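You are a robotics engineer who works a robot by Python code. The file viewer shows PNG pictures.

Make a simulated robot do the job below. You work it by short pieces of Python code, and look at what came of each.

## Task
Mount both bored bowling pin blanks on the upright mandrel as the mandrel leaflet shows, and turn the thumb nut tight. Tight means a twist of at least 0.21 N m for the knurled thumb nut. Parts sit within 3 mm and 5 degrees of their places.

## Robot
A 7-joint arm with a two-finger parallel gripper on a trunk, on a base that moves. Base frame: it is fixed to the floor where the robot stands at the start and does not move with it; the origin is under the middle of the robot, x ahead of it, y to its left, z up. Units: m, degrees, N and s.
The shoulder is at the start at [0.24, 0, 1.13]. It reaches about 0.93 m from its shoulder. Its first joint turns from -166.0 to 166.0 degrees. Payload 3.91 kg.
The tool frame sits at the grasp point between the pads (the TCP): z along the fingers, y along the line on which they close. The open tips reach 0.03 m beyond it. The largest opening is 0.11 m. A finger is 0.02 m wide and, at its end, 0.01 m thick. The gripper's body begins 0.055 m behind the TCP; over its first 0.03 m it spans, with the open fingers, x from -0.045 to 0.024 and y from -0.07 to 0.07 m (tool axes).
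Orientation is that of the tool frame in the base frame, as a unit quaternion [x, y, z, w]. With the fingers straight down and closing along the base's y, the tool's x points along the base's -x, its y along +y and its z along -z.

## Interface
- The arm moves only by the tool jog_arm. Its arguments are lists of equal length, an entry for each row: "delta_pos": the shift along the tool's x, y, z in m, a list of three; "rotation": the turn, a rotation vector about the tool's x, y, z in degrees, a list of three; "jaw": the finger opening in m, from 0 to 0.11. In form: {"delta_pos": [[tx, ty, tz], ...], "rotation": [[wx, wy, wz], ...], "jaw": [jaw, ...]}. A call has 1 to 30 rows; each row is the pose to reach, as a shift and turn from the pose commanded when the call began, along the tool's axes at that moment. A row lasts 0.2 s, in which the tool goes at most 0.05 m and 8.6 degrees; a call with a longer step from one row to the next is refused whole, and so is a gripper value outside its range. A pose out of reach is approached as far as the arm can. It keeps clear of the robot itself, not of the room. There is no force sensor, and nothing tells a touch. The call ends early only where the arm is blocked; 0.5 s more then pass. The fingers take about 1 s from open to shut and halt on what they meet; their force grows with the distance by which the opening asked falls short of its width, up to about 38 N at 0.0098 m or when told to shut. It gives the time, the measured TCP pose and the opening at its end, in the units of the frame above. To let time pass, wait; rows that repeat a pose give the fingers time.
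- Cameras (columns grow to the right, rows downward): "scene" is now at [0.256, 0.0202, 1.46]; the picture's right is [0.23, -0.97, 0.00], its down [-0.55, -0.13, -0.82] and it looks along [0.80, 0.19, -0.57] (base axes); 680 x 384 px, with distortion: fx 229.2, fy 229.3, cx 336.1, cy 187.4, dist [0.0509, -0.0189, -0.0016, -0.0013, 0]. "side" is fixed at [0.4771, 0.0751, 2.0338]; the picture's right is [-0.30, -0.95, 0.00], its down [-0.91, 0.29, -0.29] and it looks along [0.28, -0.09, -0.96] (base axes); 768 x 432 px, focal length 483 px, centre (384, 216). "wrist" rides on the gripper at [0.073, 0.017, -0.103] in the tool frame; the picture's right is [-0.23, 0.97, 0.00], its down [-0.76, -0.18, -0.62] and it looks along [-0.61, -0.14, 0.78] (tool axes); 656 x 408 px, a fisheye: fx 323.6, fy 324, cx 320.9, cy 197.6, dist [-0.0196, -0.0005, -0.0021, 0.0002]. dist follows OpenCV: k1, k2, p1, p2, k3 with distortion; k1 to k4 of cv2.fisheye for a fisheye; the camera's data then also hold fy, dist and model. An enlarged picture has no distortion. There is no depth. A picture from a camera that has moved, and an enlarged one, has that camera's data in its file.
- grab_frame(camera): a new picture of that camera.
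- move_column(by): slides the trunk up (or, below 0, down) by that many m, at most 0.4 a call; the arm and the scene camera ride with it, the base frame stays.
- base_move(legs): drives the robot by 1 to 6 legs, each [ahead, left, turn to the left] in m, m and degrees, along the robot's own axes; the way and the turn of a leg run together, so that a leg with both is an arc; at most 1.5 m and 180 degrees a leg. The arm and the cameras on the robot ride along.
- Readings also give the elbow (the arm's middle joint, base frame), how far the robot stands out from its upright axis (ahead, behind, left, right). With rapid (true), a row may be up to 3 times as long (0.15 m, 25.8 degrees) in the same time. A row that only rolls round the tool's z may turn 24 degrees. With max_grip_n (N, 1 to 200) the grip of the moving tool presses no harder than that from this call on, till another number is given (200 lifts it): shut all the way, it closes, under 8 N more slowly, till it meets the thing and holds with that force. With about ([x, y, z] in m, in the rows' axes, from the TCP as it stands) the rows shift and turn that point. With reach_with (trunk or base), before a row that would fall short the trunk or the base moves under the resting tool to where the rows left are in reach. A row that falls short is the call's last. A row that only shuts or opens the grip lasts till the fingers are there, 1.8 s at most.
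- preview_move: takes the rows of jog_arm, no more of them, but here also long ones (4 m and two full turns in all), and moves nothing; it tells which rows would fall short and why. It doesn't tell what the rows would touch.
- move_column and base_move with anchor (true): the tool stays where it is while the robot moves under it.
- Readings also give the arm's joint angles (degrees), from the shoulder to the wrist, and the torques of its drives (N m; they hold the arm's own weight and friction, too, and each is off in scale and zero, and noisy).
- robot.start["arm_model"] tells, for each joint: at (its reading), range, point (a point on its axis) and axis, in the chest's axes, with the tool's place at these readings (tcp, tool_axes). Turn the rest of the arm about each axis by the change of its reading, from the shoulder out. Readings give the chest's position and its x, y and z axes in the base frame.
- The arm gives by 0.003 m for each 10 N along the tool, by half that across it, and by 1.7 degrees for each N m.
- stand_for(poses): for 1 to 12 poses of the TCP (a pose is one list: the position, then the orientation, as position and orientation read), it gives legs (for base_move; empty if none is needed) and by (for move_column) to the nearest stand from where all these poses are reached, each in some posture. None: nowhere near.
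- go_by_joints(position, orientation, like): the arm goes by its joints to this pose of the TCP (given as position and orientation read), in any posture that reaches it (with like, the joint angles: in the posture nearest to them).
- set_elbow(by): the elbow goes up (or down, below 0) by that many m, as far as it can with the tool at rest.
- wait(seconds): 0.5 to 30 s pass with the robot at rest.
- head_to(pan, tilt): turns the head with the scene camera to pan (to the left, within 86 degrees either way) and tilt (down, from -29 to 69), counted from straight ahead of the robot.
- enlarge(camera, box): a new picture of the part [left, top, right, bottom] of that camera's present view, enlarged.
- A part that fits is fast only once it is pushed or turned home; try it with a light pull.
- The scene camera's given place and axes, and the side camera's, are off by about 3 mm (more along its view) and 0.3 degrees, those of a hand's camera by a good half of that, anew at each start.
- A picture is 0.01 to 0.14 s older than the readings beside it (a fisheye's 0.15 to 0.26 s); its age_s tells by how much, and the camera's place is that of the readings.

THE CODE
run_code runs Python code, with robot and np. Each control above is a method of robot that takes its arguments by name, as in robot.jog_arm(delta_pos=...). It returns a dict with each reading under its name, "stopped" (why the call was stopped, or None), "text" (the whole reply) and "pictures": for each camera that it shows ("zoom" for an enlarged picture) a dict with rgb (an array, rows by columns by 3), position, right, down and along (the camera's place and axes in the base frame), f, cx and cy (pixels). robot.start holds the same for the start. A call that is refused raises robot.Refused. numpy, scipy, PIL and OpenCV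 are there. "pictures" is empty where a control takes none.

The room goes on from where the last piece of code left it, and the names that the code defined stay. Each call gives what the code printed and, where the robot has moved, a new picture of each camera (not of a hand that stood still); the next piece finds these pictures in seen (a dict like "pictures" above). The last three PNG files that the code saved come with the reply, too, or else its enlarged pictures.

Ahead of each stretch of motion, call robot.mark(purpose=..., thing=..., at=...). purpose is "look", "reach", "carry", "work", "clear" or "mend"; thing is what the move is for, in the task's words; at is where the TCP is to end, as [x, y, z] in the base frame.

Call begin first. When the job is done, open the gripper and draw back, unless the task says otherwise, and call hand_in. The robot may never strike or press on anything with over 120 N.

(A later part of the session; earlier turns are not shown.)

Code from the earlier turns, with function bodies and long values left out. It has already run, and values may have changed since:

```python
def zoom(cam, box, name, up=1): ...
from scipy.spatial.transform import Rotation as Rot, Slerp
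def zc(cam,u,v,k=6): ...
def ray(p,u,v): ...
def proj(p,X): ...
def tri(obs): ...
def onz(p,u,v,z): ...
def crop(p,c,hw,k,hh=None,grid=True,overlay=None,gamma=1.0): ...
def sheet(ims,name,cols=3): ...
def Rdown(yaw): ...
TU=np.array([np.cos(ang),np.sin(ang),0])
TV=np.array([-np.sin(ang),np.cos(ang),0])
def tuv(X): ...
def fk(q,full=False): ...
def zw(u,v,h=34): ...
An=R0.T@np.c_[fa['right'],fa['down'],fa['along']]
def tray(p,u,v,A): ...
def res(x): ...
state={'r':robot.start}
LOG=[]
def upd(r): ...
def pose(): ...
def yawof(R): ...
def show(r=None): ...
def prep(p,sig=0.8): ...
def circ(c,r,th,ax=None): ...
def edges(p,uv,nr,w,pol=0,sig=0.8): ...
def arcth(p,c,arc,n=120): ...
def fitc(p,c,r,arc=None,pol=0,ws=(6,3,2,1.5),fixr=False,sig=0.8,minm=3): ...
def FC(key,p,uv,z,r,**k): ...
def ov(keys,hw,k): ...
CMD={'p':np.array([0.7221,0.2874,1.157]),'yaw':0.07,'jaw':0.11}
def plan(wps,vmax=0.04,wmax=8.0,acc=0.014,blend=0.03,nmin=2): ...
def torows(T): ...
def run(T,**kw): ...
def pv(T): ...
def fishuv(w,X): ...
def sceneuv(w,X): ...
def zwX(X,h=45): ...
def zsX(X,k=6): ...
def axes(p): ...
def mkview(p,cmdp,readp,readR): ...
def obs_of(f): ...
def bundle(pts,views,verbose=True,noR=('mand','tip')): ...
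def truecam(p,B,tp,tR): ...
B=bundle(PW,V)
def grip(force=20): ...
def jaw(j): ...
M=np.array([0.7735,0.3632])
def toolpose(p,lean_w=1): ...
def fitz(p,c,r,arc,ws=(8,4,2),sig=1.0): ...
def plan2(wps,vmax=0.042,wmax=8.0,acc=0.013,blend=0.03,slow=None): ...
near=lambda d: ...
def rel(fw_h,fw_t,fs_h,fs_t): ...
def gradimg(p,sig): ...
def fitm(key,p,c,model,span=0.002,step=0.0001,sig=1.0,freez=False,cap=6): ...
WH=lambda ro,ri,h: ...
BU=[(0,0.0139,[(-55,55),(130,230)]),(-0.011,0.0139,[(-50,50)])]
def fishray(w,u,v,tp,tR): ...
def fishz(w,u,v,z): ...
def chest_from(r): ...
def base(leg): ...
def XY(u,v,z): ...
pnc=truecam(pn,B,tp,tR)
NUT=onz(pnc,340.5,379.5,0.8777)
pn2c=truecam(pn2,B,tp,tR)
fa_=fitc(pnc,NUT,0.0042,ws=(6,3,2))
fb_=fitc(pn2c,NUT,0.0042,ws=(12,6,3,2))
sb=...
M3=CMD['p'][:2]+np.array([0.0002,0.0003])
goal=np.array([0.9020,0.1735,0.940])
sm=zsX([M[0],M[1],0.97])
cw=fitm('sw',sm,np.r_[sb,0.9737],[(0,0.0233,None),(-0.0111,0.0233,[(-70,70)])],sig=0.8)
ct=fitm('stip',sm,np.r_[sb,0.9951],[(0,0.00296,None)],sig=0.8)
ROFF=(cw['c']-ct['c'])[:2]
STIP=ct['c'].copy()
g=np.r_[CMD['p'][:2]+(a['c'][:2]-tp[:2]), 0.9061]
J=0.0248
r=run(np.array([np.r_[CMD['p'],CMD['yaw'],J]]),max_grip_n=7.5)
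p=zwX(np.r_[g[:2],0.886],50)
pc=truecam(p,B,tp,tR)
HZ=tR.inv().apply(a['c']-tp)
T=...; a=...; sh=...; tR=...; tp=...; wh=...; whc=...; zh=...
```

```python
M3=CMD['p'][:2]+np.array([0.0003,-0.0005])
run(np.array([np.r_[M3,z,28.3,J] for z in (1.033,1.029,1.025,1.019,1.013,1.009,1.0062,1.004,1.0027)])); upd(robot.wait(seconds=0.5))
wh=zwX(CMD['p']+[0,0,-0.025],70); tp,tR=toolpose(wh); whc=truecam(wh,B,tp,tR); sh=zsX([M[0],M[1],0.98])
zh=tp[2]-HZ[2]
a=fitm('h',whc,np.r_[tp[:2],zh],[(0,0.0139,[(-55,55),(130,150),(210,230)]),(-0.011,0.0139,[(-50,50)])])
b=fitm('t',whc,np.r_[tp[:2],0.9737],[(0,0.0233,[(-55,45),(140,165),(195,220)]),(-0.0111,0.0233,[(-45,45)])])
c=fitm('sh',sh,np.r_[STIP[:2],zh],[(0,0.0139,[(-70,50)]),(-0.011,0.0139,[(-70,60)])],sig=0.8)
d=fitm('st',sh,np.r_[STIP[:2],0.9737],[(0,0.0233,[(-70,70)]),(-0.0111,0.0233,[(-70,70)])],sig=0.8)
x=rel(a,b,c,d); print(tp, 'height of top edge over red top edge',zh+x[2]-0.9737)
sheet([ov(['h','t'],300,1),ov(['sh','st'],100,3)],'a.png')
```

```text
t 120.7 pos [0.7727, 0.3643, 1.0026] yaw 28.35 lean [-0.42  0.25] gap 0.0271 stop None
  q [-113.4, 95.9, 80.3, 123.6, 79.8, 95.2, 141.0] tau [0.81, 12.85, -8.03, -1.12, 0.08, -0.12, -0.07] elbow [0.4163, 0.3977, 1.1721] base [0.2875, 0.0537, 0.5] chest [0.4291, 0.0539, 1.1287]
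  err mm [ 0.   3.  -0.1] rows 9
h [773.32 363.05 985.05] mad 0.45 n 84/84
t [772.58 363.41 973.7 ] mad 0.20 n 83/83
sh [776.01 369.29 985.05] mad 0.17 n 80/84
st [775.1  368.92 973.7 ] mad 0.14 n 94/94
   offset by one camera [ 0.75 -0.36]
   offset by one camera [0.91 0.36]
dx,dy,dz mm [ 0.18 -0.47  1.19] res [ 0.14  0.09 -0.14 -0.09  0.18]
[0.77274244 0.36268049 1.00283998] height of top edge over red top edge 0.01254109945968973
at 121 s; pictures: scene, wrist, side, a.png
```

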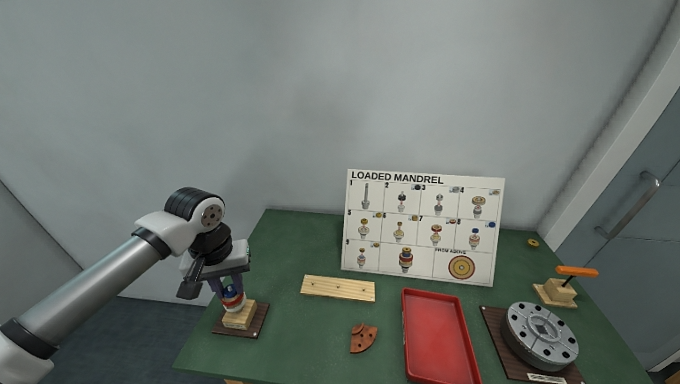

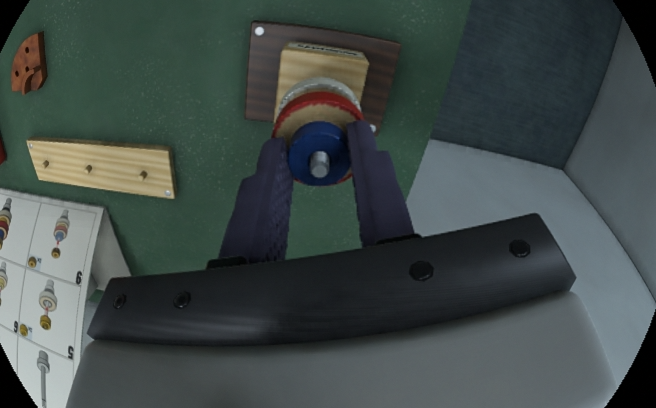

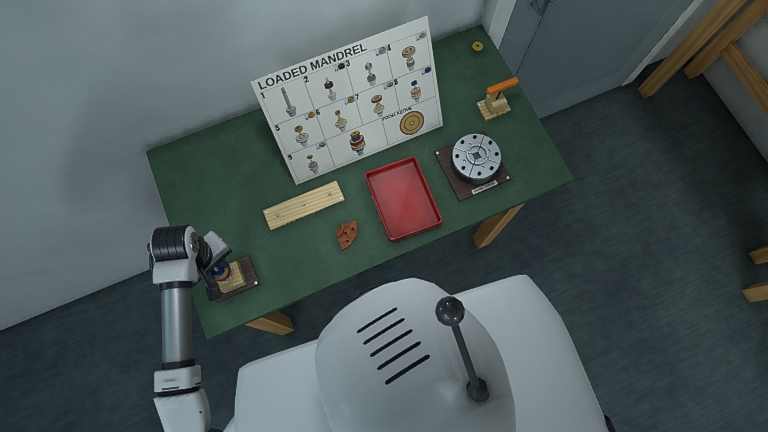

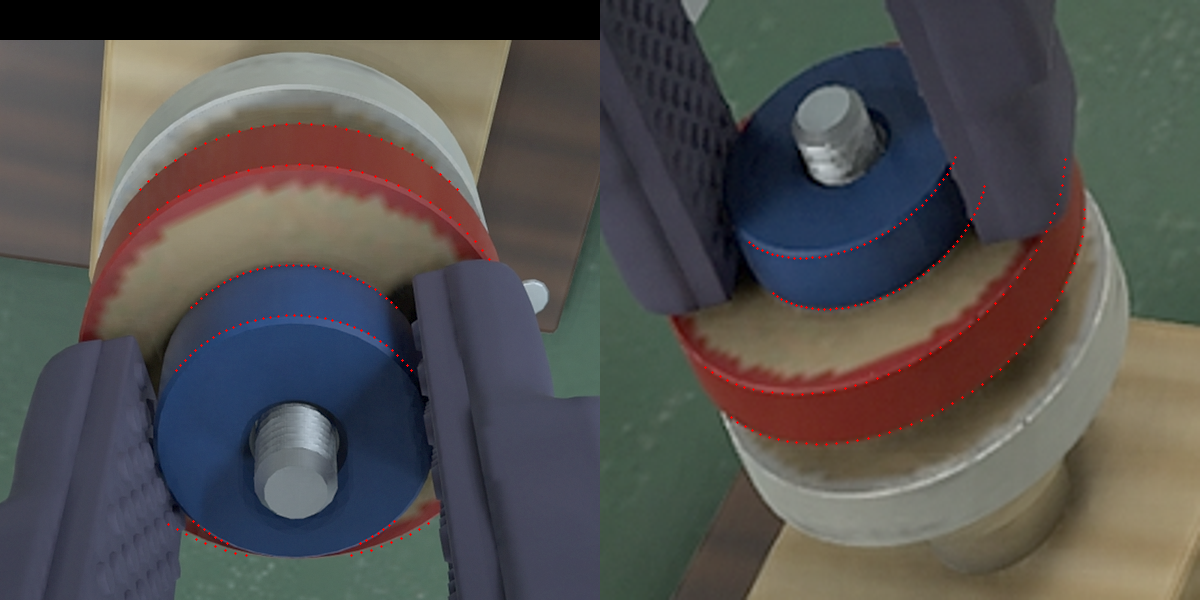

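```python
robot.mark(purpose='clear',thing='blue bushing',at=[0.7727,0.363,1.06])
jaw(0.042)
T=plan2([(np.r_[M3,1.06],28.3,0.042)]); run(T)
sm=zsX([M[0],M[1],0.98])
ct=fitm('stip',sm,np.r_[STIP[:2],0.9951],[(0,0.00296,None)],sig=0.8)
cb=fitm('sb',sm,np.r_[STIP[:2],0.9857],[(0,0.0139,[(-150,150)]),(-0.011,0.0139,[(-70,70)])],sig=0.8)
cr=fitm('sr',sm,np.r_[STIP[:2],0.9737],[(0,0.0233,[(-130,130)]),(-0.0111,0.0233,[(-70,70)])],sig=0.8)
cw=fitm('sw',sm,np.r_[STIP[:2],0.9497],[(0,0.02327,[(-70,70)]),(-0.0111,0.02327,[(-70,70)])],sig=0.8)
ov(['stip','sb','sr','sw'],110,4).save('a.png')
robot.mark(purpose='reach',thing='knurled thumb nut',at=[1.2095,-0.432,0.8935])
base([0.048,-0.425,0.0])
pm=zc('side',222,273); crop(pm,(384,216),100,4,gamma=0.7).save('b.png')
pnS=zsX(NUT); crop(pnS,(340,192),50,8,gamma=0.7).save('c.png')
```

```text
t 122.0 pos [0.7728, 0.3643, 1.0026] yaw 28.35 lean [-0.42  0.25] gap 0.0424 stop None
  q [-113.4, 95.9, 80.3, 123.6, 79.8, 95.2, 141.0] tau [0.41, 13.16, -8.16, -1.11, 0.03, 0.04, -0.1] elbow [0.4163, 0.3977, 1.1721] base [0.2875, 0.0537, 0.5] chest [0.4291, 0.0538, 1.1288]
  err mm [ 0.1  3.  -0.1] rows 1
t 123.2 pos [0.7732, 0.3645, 1.0606] yaw 28.35 lean [-0.42  0.25] gap 0.0424 stop None
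  q [-112.9, 99.7, 73.5, 120.7, 73.2, 99.3, 141.6] tau [0.79, 13.78, -7.85, -2.03, 0.01, 0.04, -0.12] elbow [0.4223, 0.3933, 1.1978] base [0.2875, 0.0537, 0.5] chest [0.4291, 0.0538, 1.1288]
  err mm [0.5 3.2 0.6] rows 4
stip [775.32 368.91 995.1 ] mad 0.14 n 120/120
sb [775.44 368.68 985.7 ] mad 0.17 n 148/148
sr [775.23 369.12 973.7 ] mad 0.19 n 134/134
sw [775.37 368.68 949.7 ] mad 0.21 n 94/94
t 127.1 pos [0.8238, -0.0637, 1.0602] yaw 28.24 lean [-0.53  0.22] gap 0.0424 stop None
  q [-112.9, 99.8, 73.5, 120.7, 73.2, 99.3, 141.6] tau [0.48, 13.08, -7.95, -2.05, 0.0, 0.06, -0.06] elbow [0.4696, -0.0357, 1.1993] base [0.3387, -0.3727, 0.2] chest [0.4794, -0.3734, 1.1289]
turn -0.0764384932498797 cmd {'p': array([ 0.82338188, -0.0665051 ,  1.06      ]), 'yaw': np.float64(28.22356150675012), 'jaw': 0.042} err [0.4 2.8 0.2] [0.5442 0.0749 1.4584] [ 0.5945 -0.3526  1.4583]
at 127 s; pictures: scene, wrist, side, a.png, b.png, c.png
```

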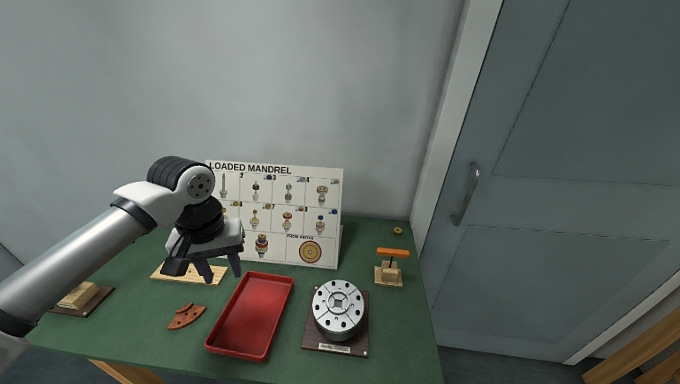

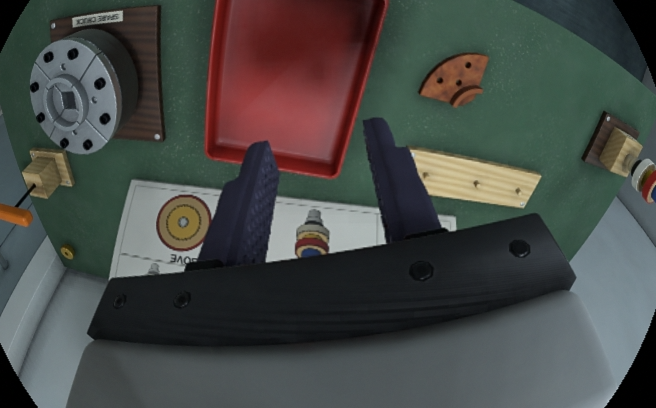

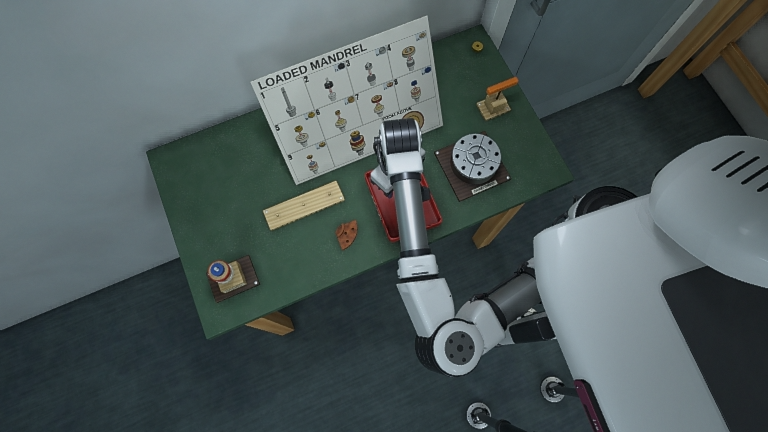

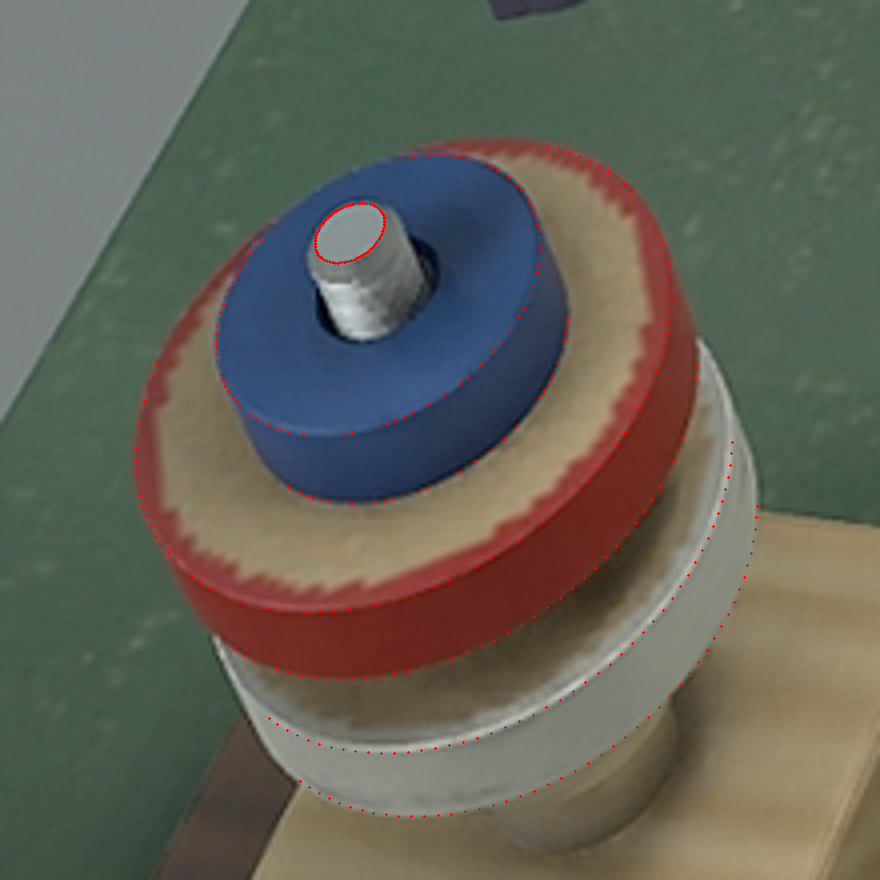

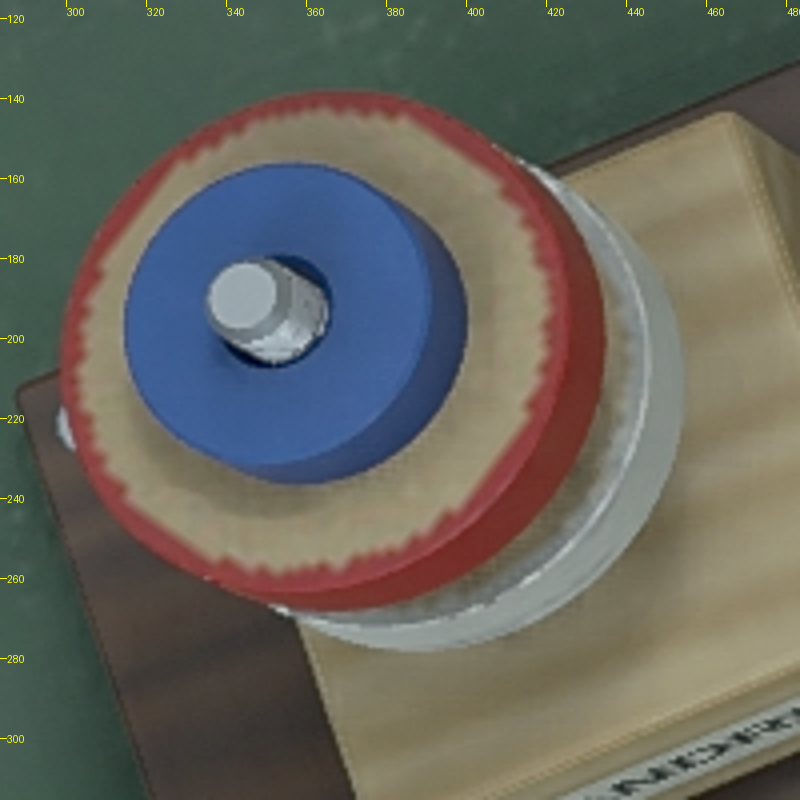

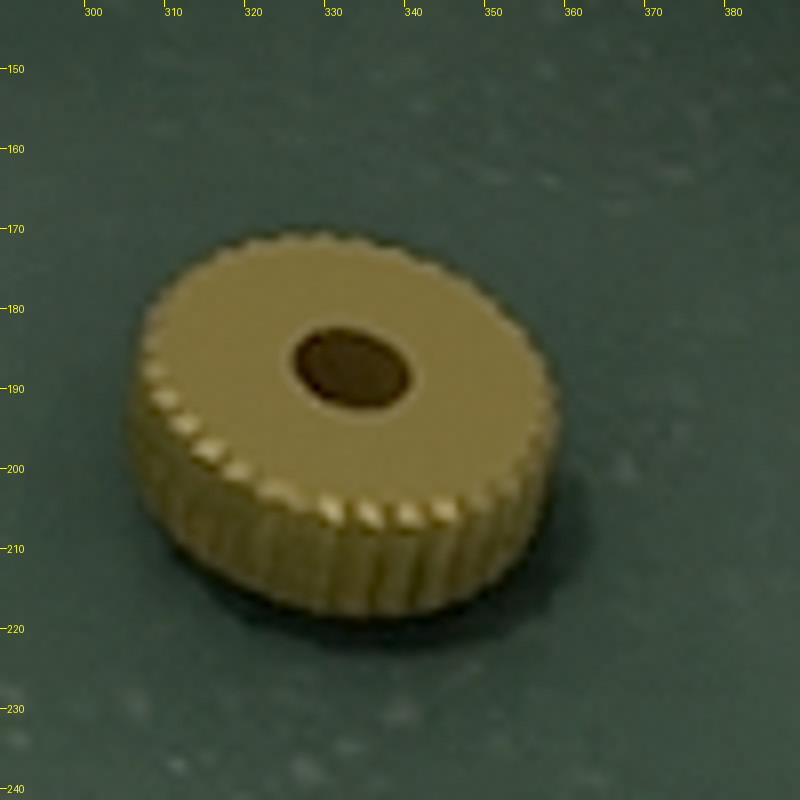

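```python
def torows(T,corr=None):
    Rc=Rdown(CMD['yaw']); rot=[]
    for i,t in enumerate(T):
        if corr is None: rot.append([0.,0.,float(-(t[3]-CMD['yaw']))])
        else:
            wv=np.radians([-corr[1],corr[0],0])*min(1,(i+1)/max(1,len(T)*0.6))
            Rn=Rot.from_euler('z',t[3]-CMD['yaw'],degrees=True)*Rot.from_rotvec(wv)*Rc
            rot.append([float(x) for x in np.degrees((Rc.inv()*Rn).as_rotvec())])
    return dict(delta_pos=[[float(x) for x in Rc.inv().apply(t[:3]-CMD['p'])] for t in T],rotation=rot,jaw=[float(np.clip(t[4],0,0.11)) for t in T])
def run(T,corr=None,**kw):
    for i in range(0,len(T),30):
        Tc=T[i:i+30]
        r=upd(robot.jog_arm(**torows(Tc,corr if i==0 else None),**kw))
        CMD['p']=Tc[-1][:3].copy();CMD['yaw']=float(Tc[-1][3]);CMD['jaw']=float(Tc[-1][4])
        LOG[-1]['cmd']=(CMD['p'].copy(),CMD['yaw'])
        if r['stopped']: print('STOPPED',r['text']); break
    show(); print('  err mm',((np.array(r['position'])-CMD['p'])*1000).round(1),'rows',len(T))
    return r
w=seen['wrist']; Rw=Rot.from_matrix(axes(w)@An.T); print('lean by camera',np.degrees(Rw.apply([0,0,1])[:2]), w['position']-Rw.apply([0.0717,0.0162,-0.102])-CMD['p'])
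CMD['p']=CMD['p']+[0.0003,0.0025,0.0]
goal=np.r_[NUT[:2]-0.012*TU[:2]+0.008*TV[:2],0.945]
T=plan2([(XY(-0.27,0.11,1.06),0,0.042),(np.r_[goal[:2]-0.014*TU[:2]+0.006*TV[:2],1.055],-10,0.042),(goal,-11,0.042)],blend=[0.09,0.06],vmax=0.044)
print(np.array([np.r_[tuv(t[:3]),t[3]] for t in T]).round(3))
r=robot.preview_move(**torows(T)); print(r['text'])
if 'every row is in reach' in r['text']:
    run(T,corr=(-0.4,0.2)); upd(robot.wait(seconds=0.5))
    p=zwX(NUT,45); tp,tR=toolpose(p); pc=truecam(p,B,tp,tR); print(tp,np.degrees(tR.apply([0,0,1])[:2]))
    crop(pc,(328,328),328,2,gamma=0.8).save('a.png')
    pq=zoom('scene',[330,120,480,260],'b.png',1.5)
    pk=zoom('side',[410,0,580,110],'c.png',1.5)
```

```text
lean by camera [-0.48676014  0.25395991] [ 0.00052741  0.00294255 -0.0008111 ]
[[ -0.411   0.445   1.06   27.476]
 [ -0.402   0.424   1.06   25.806]
 [ -0.389   0.393   1.06   23.213]
 [ -0.372   0.354   1.06   20.003]
 [ -0.356   0.314   1.06   16.777]
 [ -0.339   0.275   1.06   13.552]
 [ -0.323   0.236   1.06   10.326]
 [ -0.306   0.196   1.06    7.1  ]
 [ -0.287   0.159   1.06    3.854]
 [ -0.259   0.126   1.059   0.654]
 [ -0.224   0.102   1.059  -2.308]
 [ -0.185   0.086   1.058  -4.892]
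 [ -0.144   0.074   1.056  -7.252]
 [ -0.107   0.064   1.04   -9.411]
 [ -0.09    0.058   1.003 -10.466]
 [ -0.086   0.056   0.972 -10.758]
 [ -0.083   0.055   0.952 -10.934]
 [ -0.082   0.055   0.945 -11.   ]]
every row is in reach
t 131.2 pos [1.1946, -0.4268, 0.9401] yaw -11.02 lean [-0.57  0.06] gap 0.0424 stop None
  q [-31.2, 95.5, 94.6, 72.9, 83.0, 87.5, 149.8] tau [-0.05, 19.92, -8.39, -0.67, 0.12, -0.04, -0.14] elbow [0.9067, -0.2165, 1.1574] base [0.3387, -0.373, 0.2] chest [0.4792, -0.3738, 1.1284]
  err mm [-1.8 -1.7 -4.9] rows 18
[ 1.1954152  -0.4255987   0.94259744] [-0.52800648 -0.01356371]
at 132 s; pictures: scene, wrist, side, a.png, b.png, c.png
```

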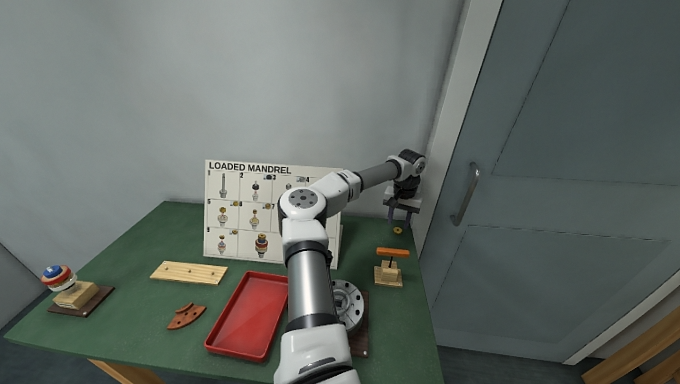

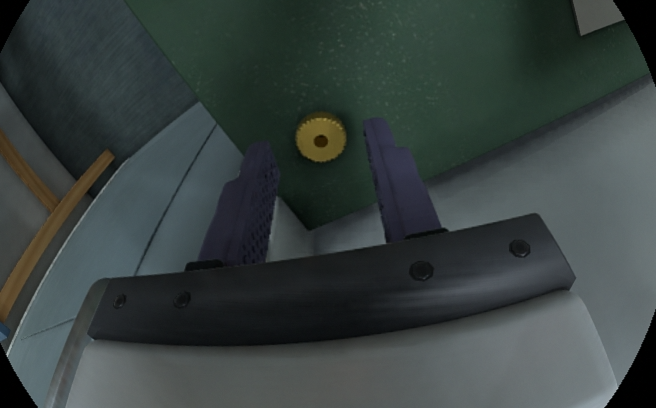

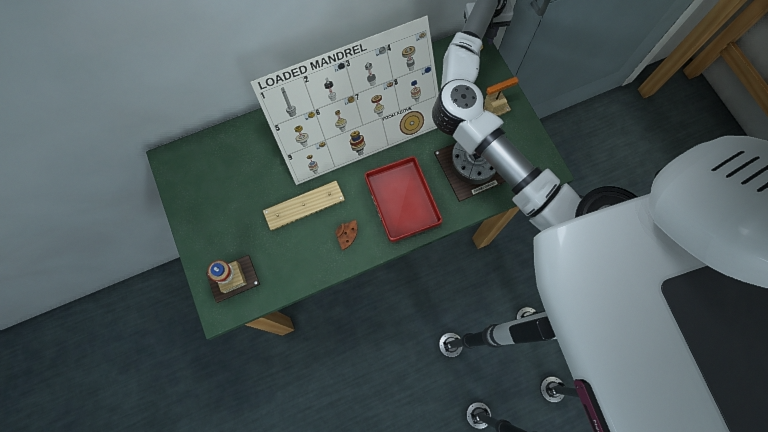

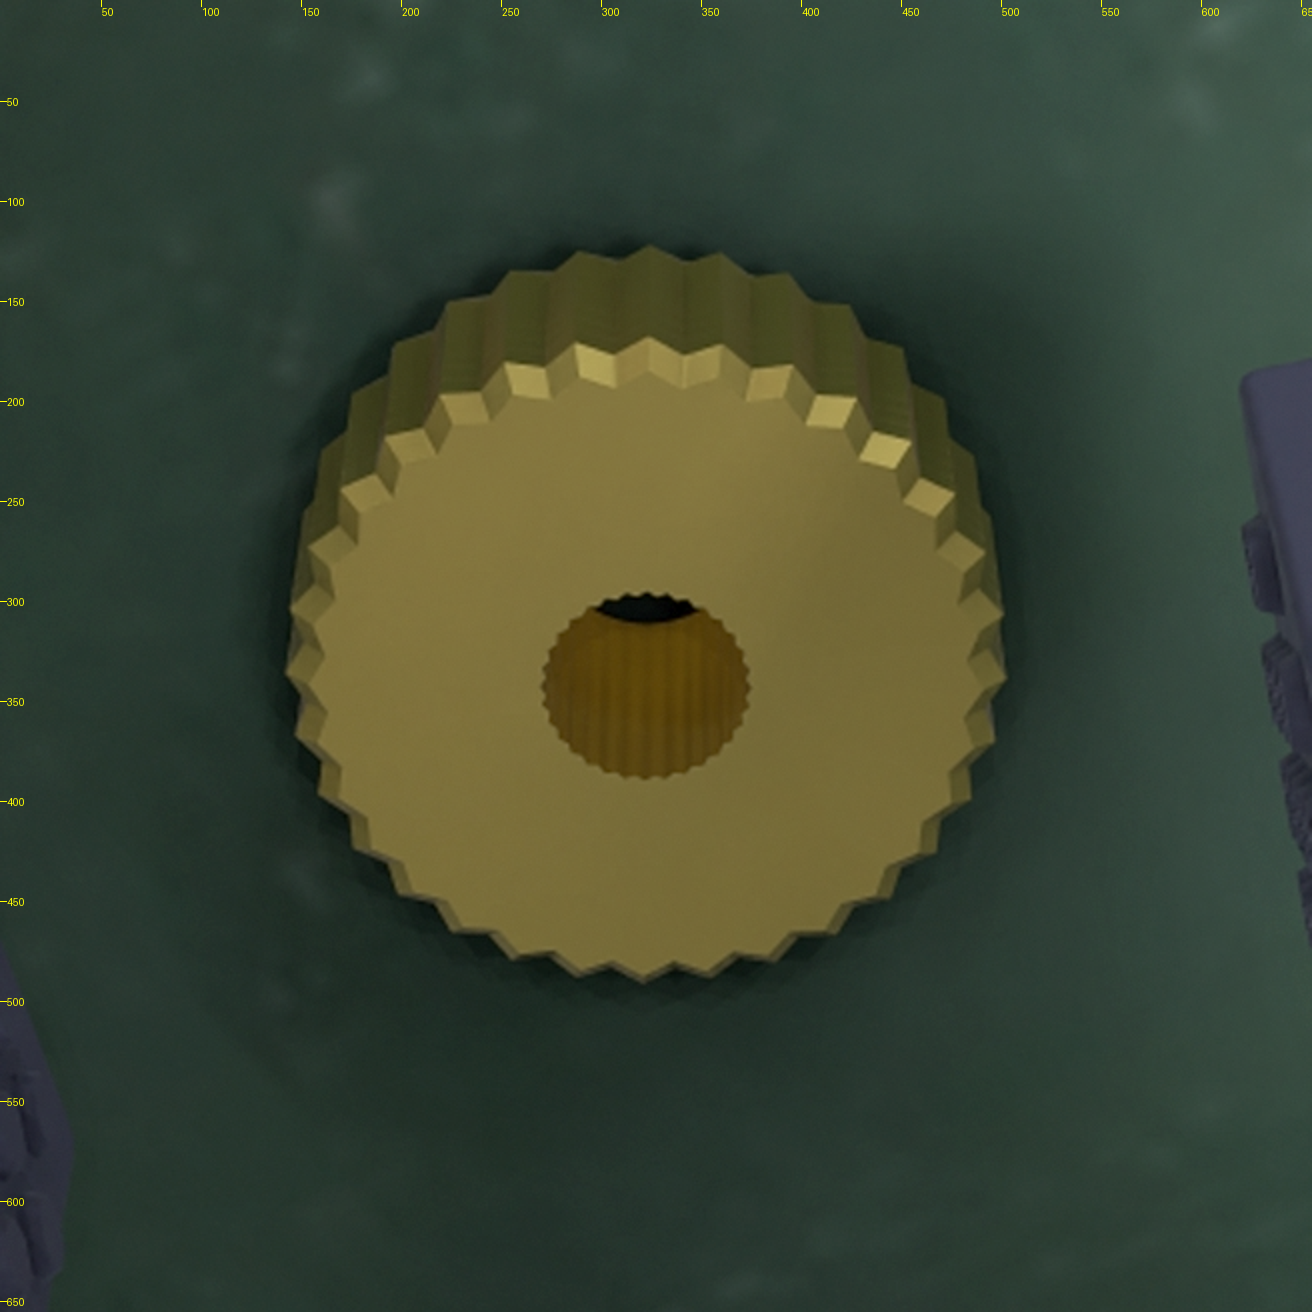

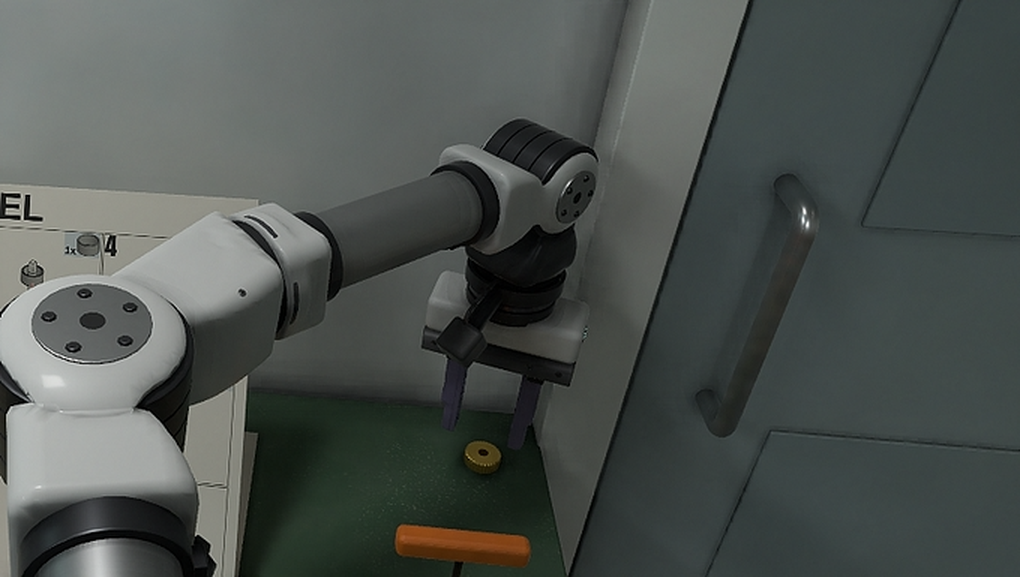

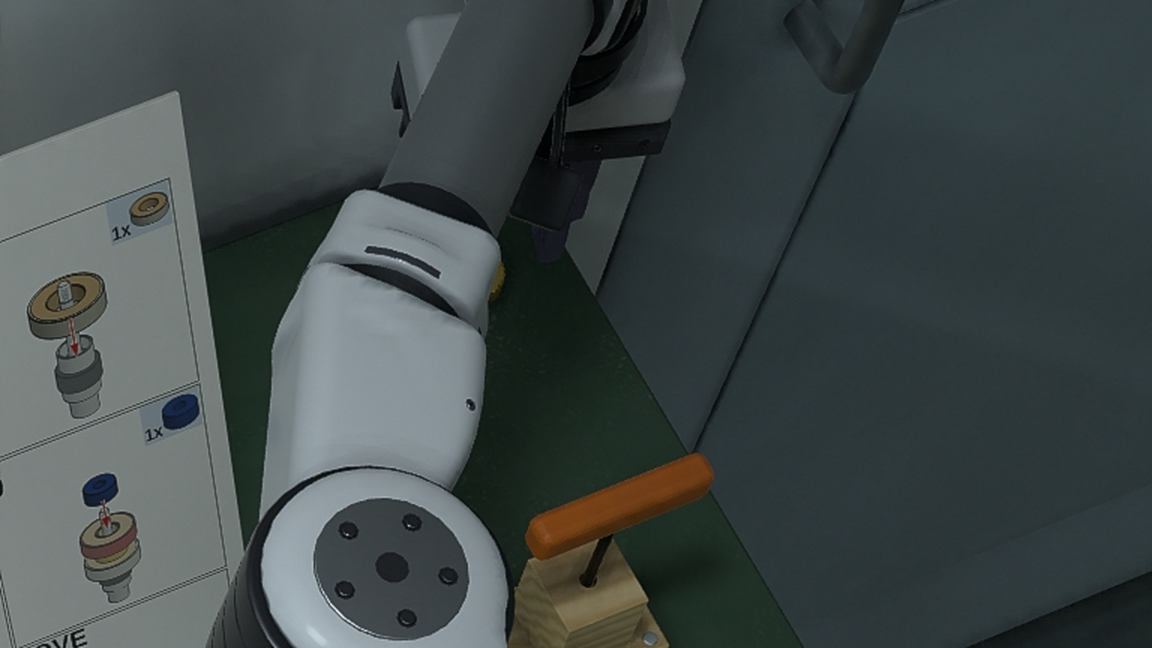

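```python
P,R=pose(); Rw=Rot.from_matrix(axes(p)@An.T); pcam=p['position']-Rw.apply([0.0717,0.0162,-0.102])
Pf,Rf=fk(state['r']['joint angles']); print('read',P,'cam',pcam.round(4),'fk',(np.array(state['r']['chest position'])+np.array(state['r']['chest axes']).T@Pf).round(4),'lean fk',np.degrees((np.array(state['r']['chest axes']).T@Rf)[:2,2]).round(2),'lean cam',np.degrees(Rw.apply([0,0,1])[:2]).round(2))
for L in LOG[::6]:
    Pf,Rf=fk(L['joint angles']); Cx=np.array(L['chest axes']).T
    print(L['clock'],np.degrees((Cx@Rf)[:2,2]).round(2),np.degrees(Rot.from_quat(L['orientation']).apply([0,0,1])[:2]).round(2),np.degrees(Cx[:2,2]).round(2))
CMD['p']=(P+pcam)/2
tp,tR=toolpose(p); pc=truecam(p,B,tp,tR)
f=FC('nb',pc,(323,342),0.8777,0.0042,ws=(4,2,1.5))
zb=fitz(pc,f['c']-[0,0,0.015],f['r'],[(150,210)],ws=(10,6,3,2)); print('bore bottom',zb)
print(tri([(pnc,*proj(pnc,fa_['c'])[0]),(pn2c,*proj(pn2c,fb_['c'])[0]),(pc,*proj(pc,f['c'])[0])]))
c=f['c']
for nm,u,v in [('crest L',143,336.5),('crest R',503.5,339),('crest far',322,492),('crest near top',324.5,168.5)]:
    print(nm,np.linalg.norm(onz(pc,u,v,0.8769)[:2]-c[:2])*2e3)
for z in (0.868,0.867,0.866,0.865): print(z,np.linalg.norm(onz(pc,325,122.5,z)[:2]-c[:2])*2e3)
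w=seen['wrist']; print('nut',tuv(c),'corner',tuv(fishz(w,311,229,0.8625)),'frame',tuv(fishz(w,279,198,0.8625)),'tool',tuv(tp))
```

```text
read [ 1.1945 -0.4266  0.9402] cam [ 1.1947 -0.4252  0.941 ] fk [ 1.1961 -0.4261  0.9418] lean fk [-0.39 -0.04] lean cam [-0.47  0.03]
2.3 [-0.05  0.02] [0. 0.] [0.02 0.01]
12.2 [ 0.02 -0.22] [-0.06 -0.25] [0. 0.]
22.2 [-0.16  0.09] [-0.12  0.1 ] [0. 0.]
28.8 [-0.26  0.11] [-0.11 -0.01] [0. 0.]
40.3 [ 0.15 -0.1 ] [ 0.13 -0.22] [0. 0.]
52.1 [-0.01  0.24] [-0.03  0.11] [0. 0.]
58.9 [-0.1   0.19] [-0.11  0.2 ] [0. 0.]
70.3 [-0.01 -0.26] [ 0.02 -0.11] [0. 0.]
79.9 [-0.09  0.08] [-0.03  0.11] [0. 0.]
91.9 [-0.09  0.14] [0. 0.] [0. 0.]
105.1 [-0.18  0.08] [-0.14  0.08] [-0.01 -0.02]
112.2 [-0.17  0.15] [-0.16  0.03] [-0.01  0.01]
120.7 [-0.43  0.19] [-0.42  0.25] [0. 0.]
131.7 [-0.39 -0.04] [-0.58 -0.06] [0. 0.]
nb [ 1.2086 -0.4315  0.8777] D 8.42 mad 0.46 120
bore bottom 0.8613208794121363
(array([ 1.20936531, -0.43163207,  0.8772111 ]), [0.0004544192963441795, 0.0005289083880739322, 0.0004823309267735655])
crest L 29.625718964824454
crest R 29.754008952812462
crest far 29.382762333421834
crest near top 29.81434200769392
0.868 29.933237631844
0.867 29.100502925059274
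0.866 28.267768775209202
0.865 27.43503523300715
nut [-0.07078475  0.04725848  0.8777    ] corner [-0.00264658 -0.00105393  0.8625    ] frame [-0.03984582 -0.00528867  0.8625    ] tool [-0.08412543  0.05429265  0.94060399]
at 132 s; pictures: none, as the robot has not moved
```

```python
cN=onz(pc,*proj(pc,f['c'])[0],0.878)
g=np.r_[CMD['p'][:2]+(cN[:2]-tp[:2])+[0.0003,0], 0.8932]; print(g)
T=plan2([(g+[0,0,0.024],-11,0.042),(g,-11,0.042)],acc=0.008,blend=0.015)
run(T,corr=(-0.42,0.0)); upd(robot.wait(seconds=0.5))
def nutfit(pc,c0,key='n'):
    f=fitm(key,pc,c0,[(0,0.0042,None)],span=0.003,sig=1.5); return f
p=zwX(np.r_[g[:2],0.875],50); tp,tR=toolpose(p); pc=truecam(p,B,tp,tR)
a=nutfit(pc,np.r_[tp[:2],0.878]); HZ=tR.inv().apply(a['c']-tp); print('in tool',HZ*1e3,tp,np.degrees(tR.apply([0,0,1])[:2]))
c=a['c']; ov(['n'],320,2).save('a.png')
pq=zoom('scene',[330,120,480,260],'b.png',1.5)
```

```text
[ 1.20877879 -0.43141524  0.8932    ]
t 133.1 pos [1.2094, -0.4328, 0.8933] yaw -10.78 lean [0.01 0.11] gap 0.0424 stop None
  q [-28.5, 91.7, 97.2, 68.7, 85.8, 83.9, 151.3] tau [0.0, 20.73, -8.0, -0.39, 0.13, -0.04, -0.11] elbow [0.9121, -0.2301, 1.1323] base [0.3387, -0.373, 0.2] chest [0.4792, -0.3738, 1.1284]
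  err mm [ 0.6 -1.4  0.1] rows 5
n [1209.2  -431.75  878.  ] mad 0.59 n 120/120
in tool [ 0.07689922 -0.11966939 15.49189769] [ 1.20930017 -0.43165314  0.89349191] [-0.01536431  0.02265117]
at 134 s; pictures: scene, wrist, side, a.png, b.png
```

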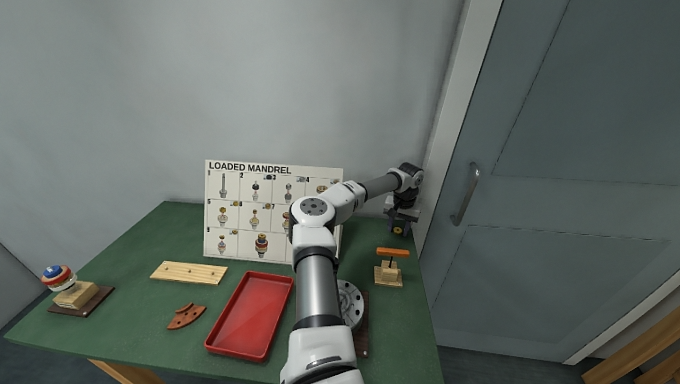

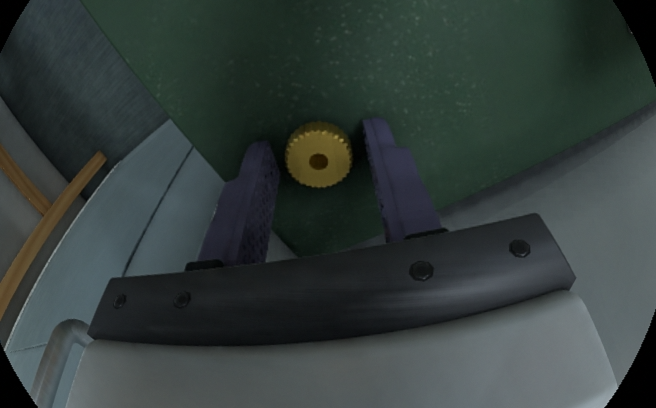

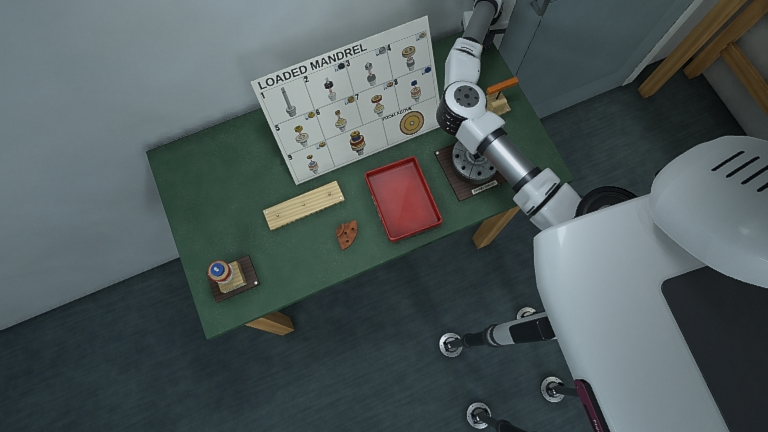

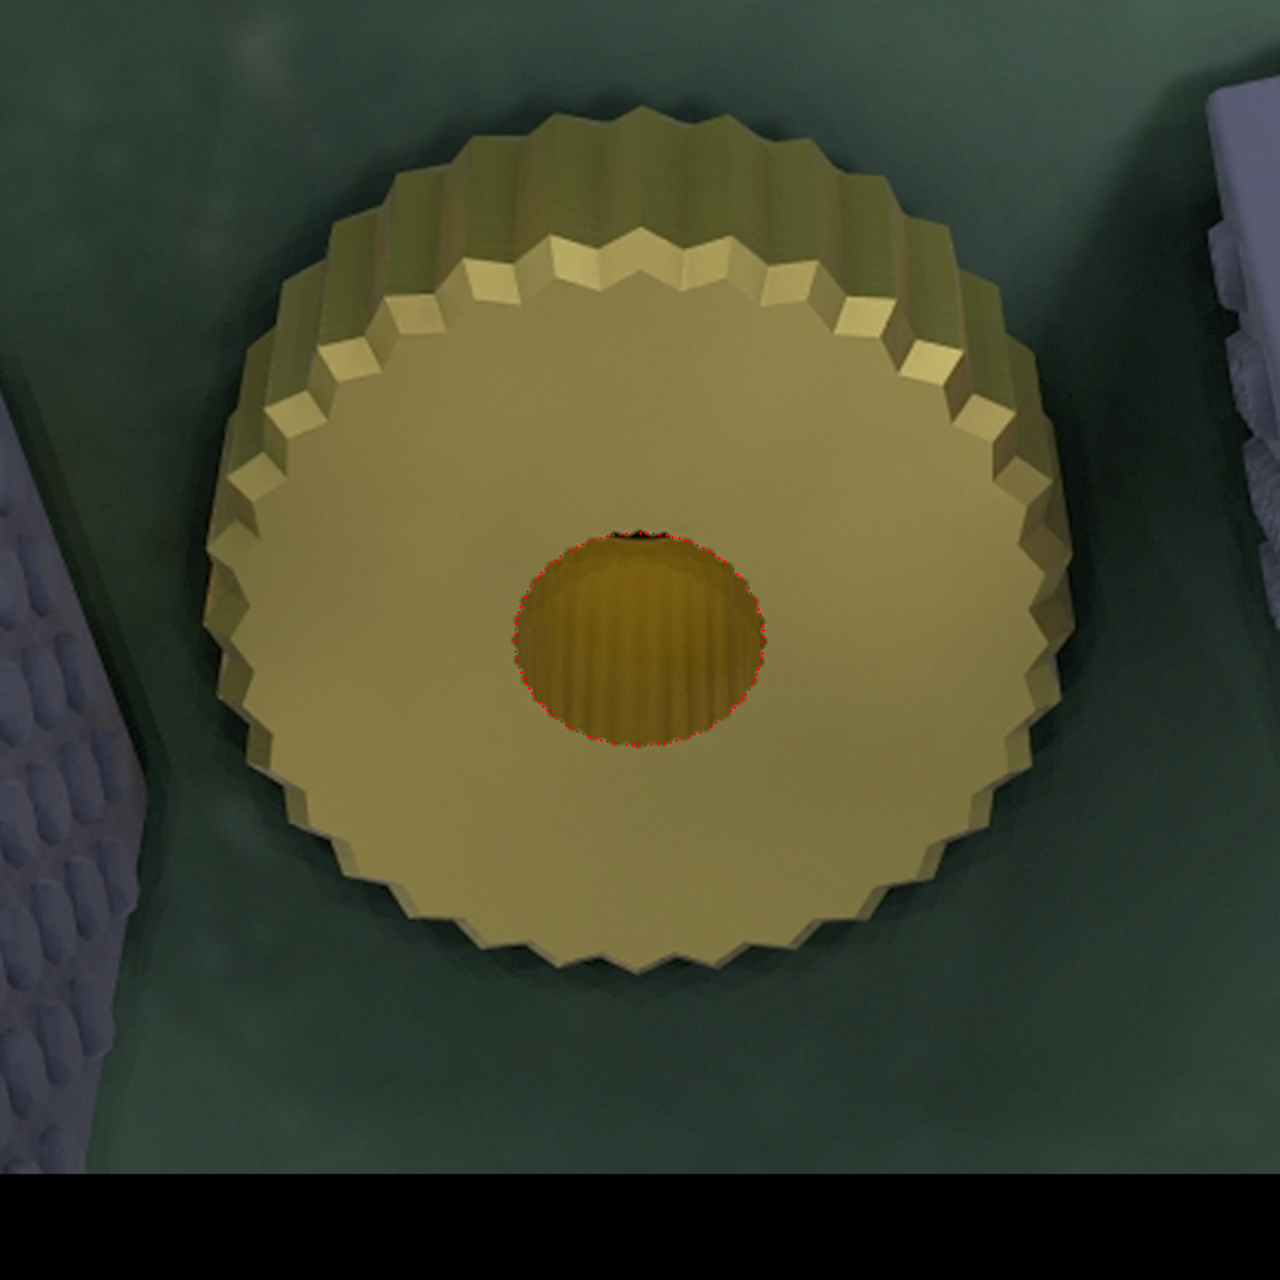

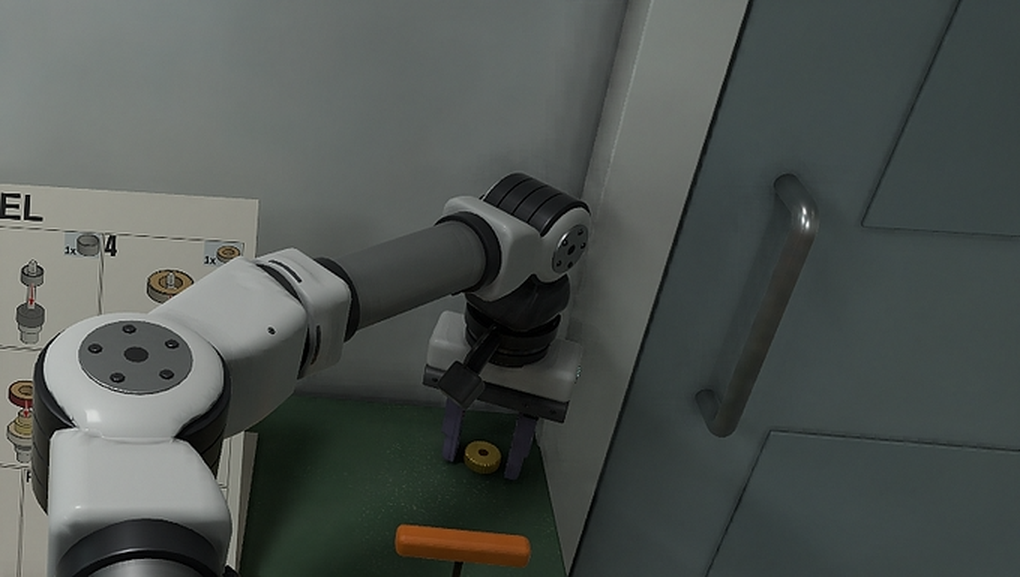

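```python
J=0.0245
r=run(np.array([np.r_[CMD['p'],CMD['yaw'],J]]),max_grip_n=7.5)
p=zwX(np.r_[g[:2],0.875],50); tp,tR=toolpose(p); pc=truecam(p,B,tp,tR)
a=nutfit(pc,np.r_[tp[:2],0.878]); HZ=tR.inv().apply(a['c']-tp); print('in tool',HZ*1e3)
CMD['p']=CMD['p']+[0.0004,-0.0003,0.0002]
T=plan2([(np.r_[g[:2]-0.016*TU[:2]+0.008*TV[:2],1.056],-11,J),(XY(-0.25,0.10,1.06),-2,J),([0.8235,-0.062,1.06],333,J)],blend=[0.06,0.07],vmax=0.044,wmax=21)
print(np.array([np.r_[tuv(t[:3]),t[3]] for t in T]).round(3),len(T))
r=robot.preview_move(**torows(T[:30])); print(r['text'])
```

```text
t 135.6 pos [1.2093, -0.4327, 0.8933] yaw -10.78 lean [0. 0.] gap 0.0293 stop None
  q [-28.5, 91.7, 97.2, 68.7, 85.8, 83.9, 151.3] tau [0.35, 21.01, -8.24, -0.55, 0.05, 0.05, -0.08] elbow [0.9125, -0.2304, 1.1342] base [0.3387, -0.373, 0.2] chest [0.4792, -0.3738, 1.1284]
  err mm [ 0.5 -1.3  0.1] rows 1
n [1209.25 -431.47  878.  ] mad 0.62 n 120/120
in tool [ 0.1122942   0.18743888 15.46446214]
[[-7.10000e-02  4.80000e-02  9.03000e-01 -1.10000e+01]
 [-7.30000e-02  4.90000e-02  9.25000e-01 -1.10000e+01]
 [-7.70000e-02  5.00000e-02  9.60000e-01 -1.10000e+01]
 [-8.10000e-02  5.30000e-02  1.00200e+00 -1.09880e+01]
 [-9.80000e-02  5.80000e-02  1.04000e+00 -1.02560e+01]
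 [-1.36000e-01  6.90000e-02  1.05700e+00 -8.29600e+00]
 [-1.77000e-01  8.00000e-02  1.05800e+00 -6.02400e+00]
 [-2.17000e-01  9.50000e-02  1.05900e+00  6.60000e-01]
 [-2.50000e-01  1.20000e-01  1.06000e+00  1.88420e+01]
 [-2.68000e-01  1.43000e-01  1.06000e+00  3.92910e+01]
 [-2.80000e-01  1.66000e-01  1.06000e+00  5.97390e+01]
 [-2.90000e-01  1.87000e-01  1.06000e+00  8.01880e+01]
 [-3.00000e-01  2.09000e-01  1.06000e+00  1.00637e+02]
 [-3.10000e-01  2.31000e-01  1.06000e+00  1.21085e+02]
 [-3.20000e-01  2.52000e-01  1.06000e+00  1.41534e+02]
 [-3.30000e-01  2.74000e-01  1.06000e+00  1.61983e+02]
 [-3.41000e-01  2.96000e-01  1.06000e+00  1.82432e+02]
 [-3.51000e-01  3.17000e-01  1.06000e+00  2.02880e+02]
 [-3.61000e-01  3.39000e-01  1.06000e+00  2.23329e+02]
 [-3.71000e-01  3.61000e-01  1.06000e+00  2.43778e+02]
 [-3.81000e-01  3.83000e-01  1.06000e+00  2.64226e+02]
 [-3.91000e-01  4.04000e-01  1.06000e+00  2.84675e+02]
 [-4.01000e-01  4.26000e-01  1.06000e+00  3.04714e+02]
 [-4.08000e-01  4.42000e-01  1.06000e+00  3.20026e+02]
 [-4.13000e-01  4.52000e-01  1.06000e+00  3.29454e+02]
 [-4.14000e-01  4.56000e-01  1.06000e+00  3.33000e+02]] 26
every row is in reach
at 136 s; pictures: scene, wrist, side, 362_zoom.png
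```

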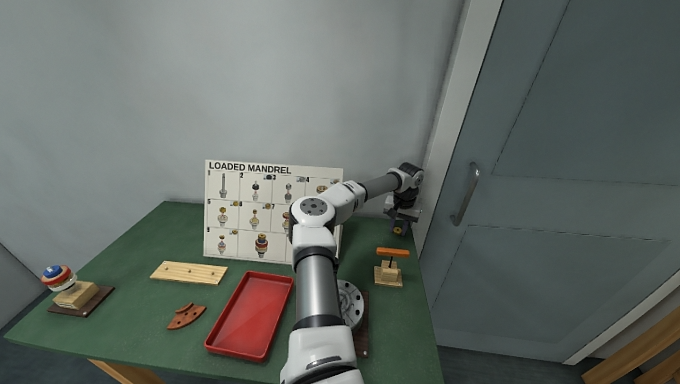

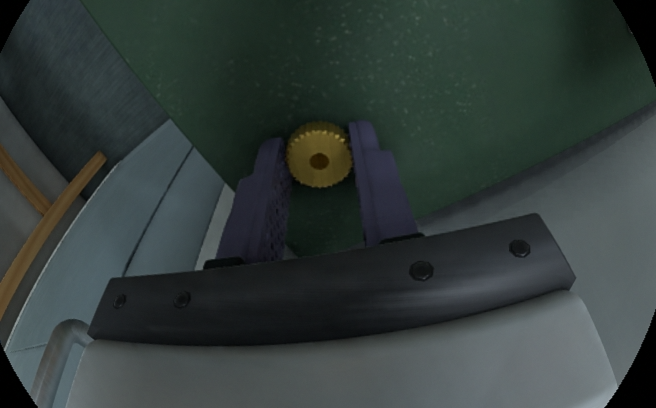

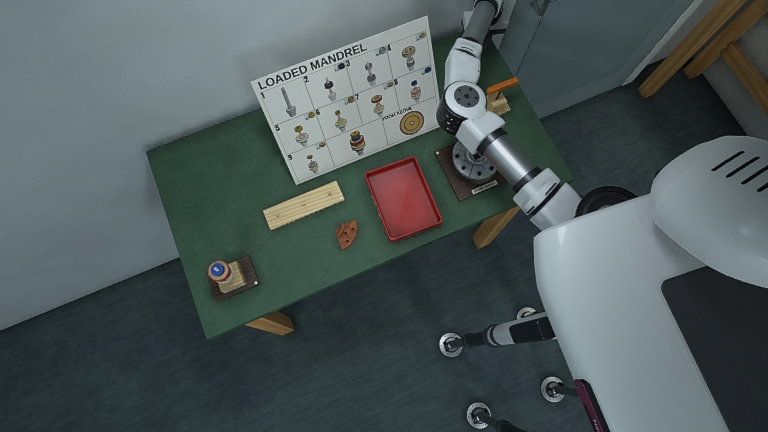

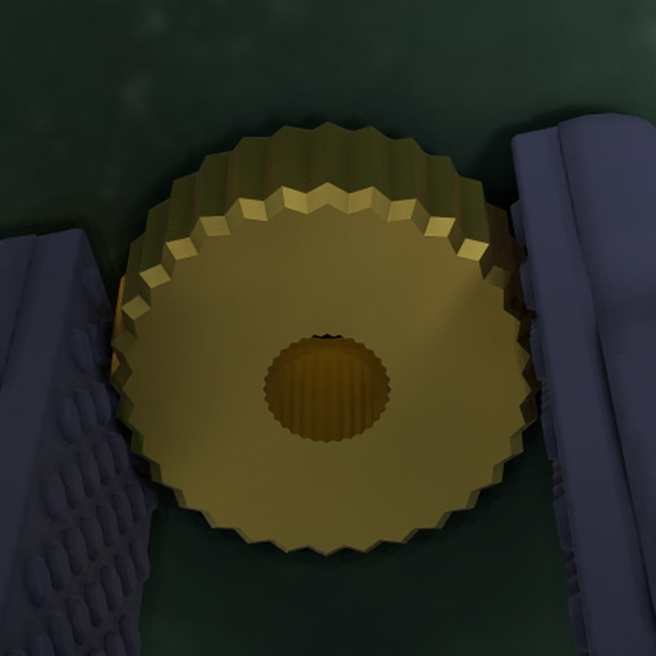

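```python
robot.mark(purpose='carry',thing='knurled thumb nut',at=[0.7732,0.3637,1.026])
r=run(T,rapid=True,max_grip_n=12)
if not r['stopped'] and r['finger_gap']>0.027:
    P,R=pose()
    b=np.array(state['r']['robot x, y, heading']); d=Rot.from_euler('z',-b[2],degrees=True).apply([0.7732-P[0],0.3637-P[1],0]); print(d)
    base([float(d[0]),float(d[1]),0.0])
    wh=zwX(CMD['p']+[0,0,-0.05],80); tp,tR=toolpose(wh); whc=truecam(wh,B,tp,tR); sh=zsX([M[0],M[1],1.0])
    crop(whc,(328,328),328,2,gamma=0.7).save('b.png'); crop(sh,(340,192),150,4,gamma=0.6).save('c.png')
    print(tp,np.degrees(tR.apply([0,0,1])[:2]))
```

```text
t 141.2 pos [0.8226, -0.0609, 1.0579] yaw -26.71 lean [ 0.31 -0.19] gap 0.0292 stop None
  q [-116.0, 109.7, 79.4, 120.4, 67.5, 88.5, -158.9] tau [0.74, 13.21, -8.0, -2.95, -0.04, -0.06, -0.06] elbow [0.4565, -0.058, 1.256] base [0.3387, -0.373, 0.2] chest [0.4784, -0.3733, 1.1296]
  err mm [-0.9  1.1 -2.1] rows 26
[-0.04791757  0.42476985  0.        ]
t 145.8 pos [0.7738, 0.3659, 1.0579] yaw -27.07 lean [ 0.31 -0.19] gap 0.0292 stop None
  q [-115.3, 106.4, 77.7, 120.4, 69.5, 91.6, -160.0] tau [0.43, 13.59, -8.17, -2.39, 0.1, 0.04, -0.1] elbow [0.4167, 0.3778, 1.2381] base [0.291, 0.0516, 0.5] chest [0.43, 0.0514, 1.1293]
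turn -0.005570027890743639 cmd {'p': array([0.7753283 , 0.36317771, 1.06      ]), 'yaw': np.float64(332.99442997208837), 'jaw': 0.0245} err [-1.5  2.7 -2.1] [ 0.5942 -0.3531  1.4591] [0.546  0.0721 1.4591]
[0.7747663  0.36466575 1.05883738] [ 0.25441357 -0.22466027]
at 146 s; pictures: scene, wrist, side, b.png, c.png
```

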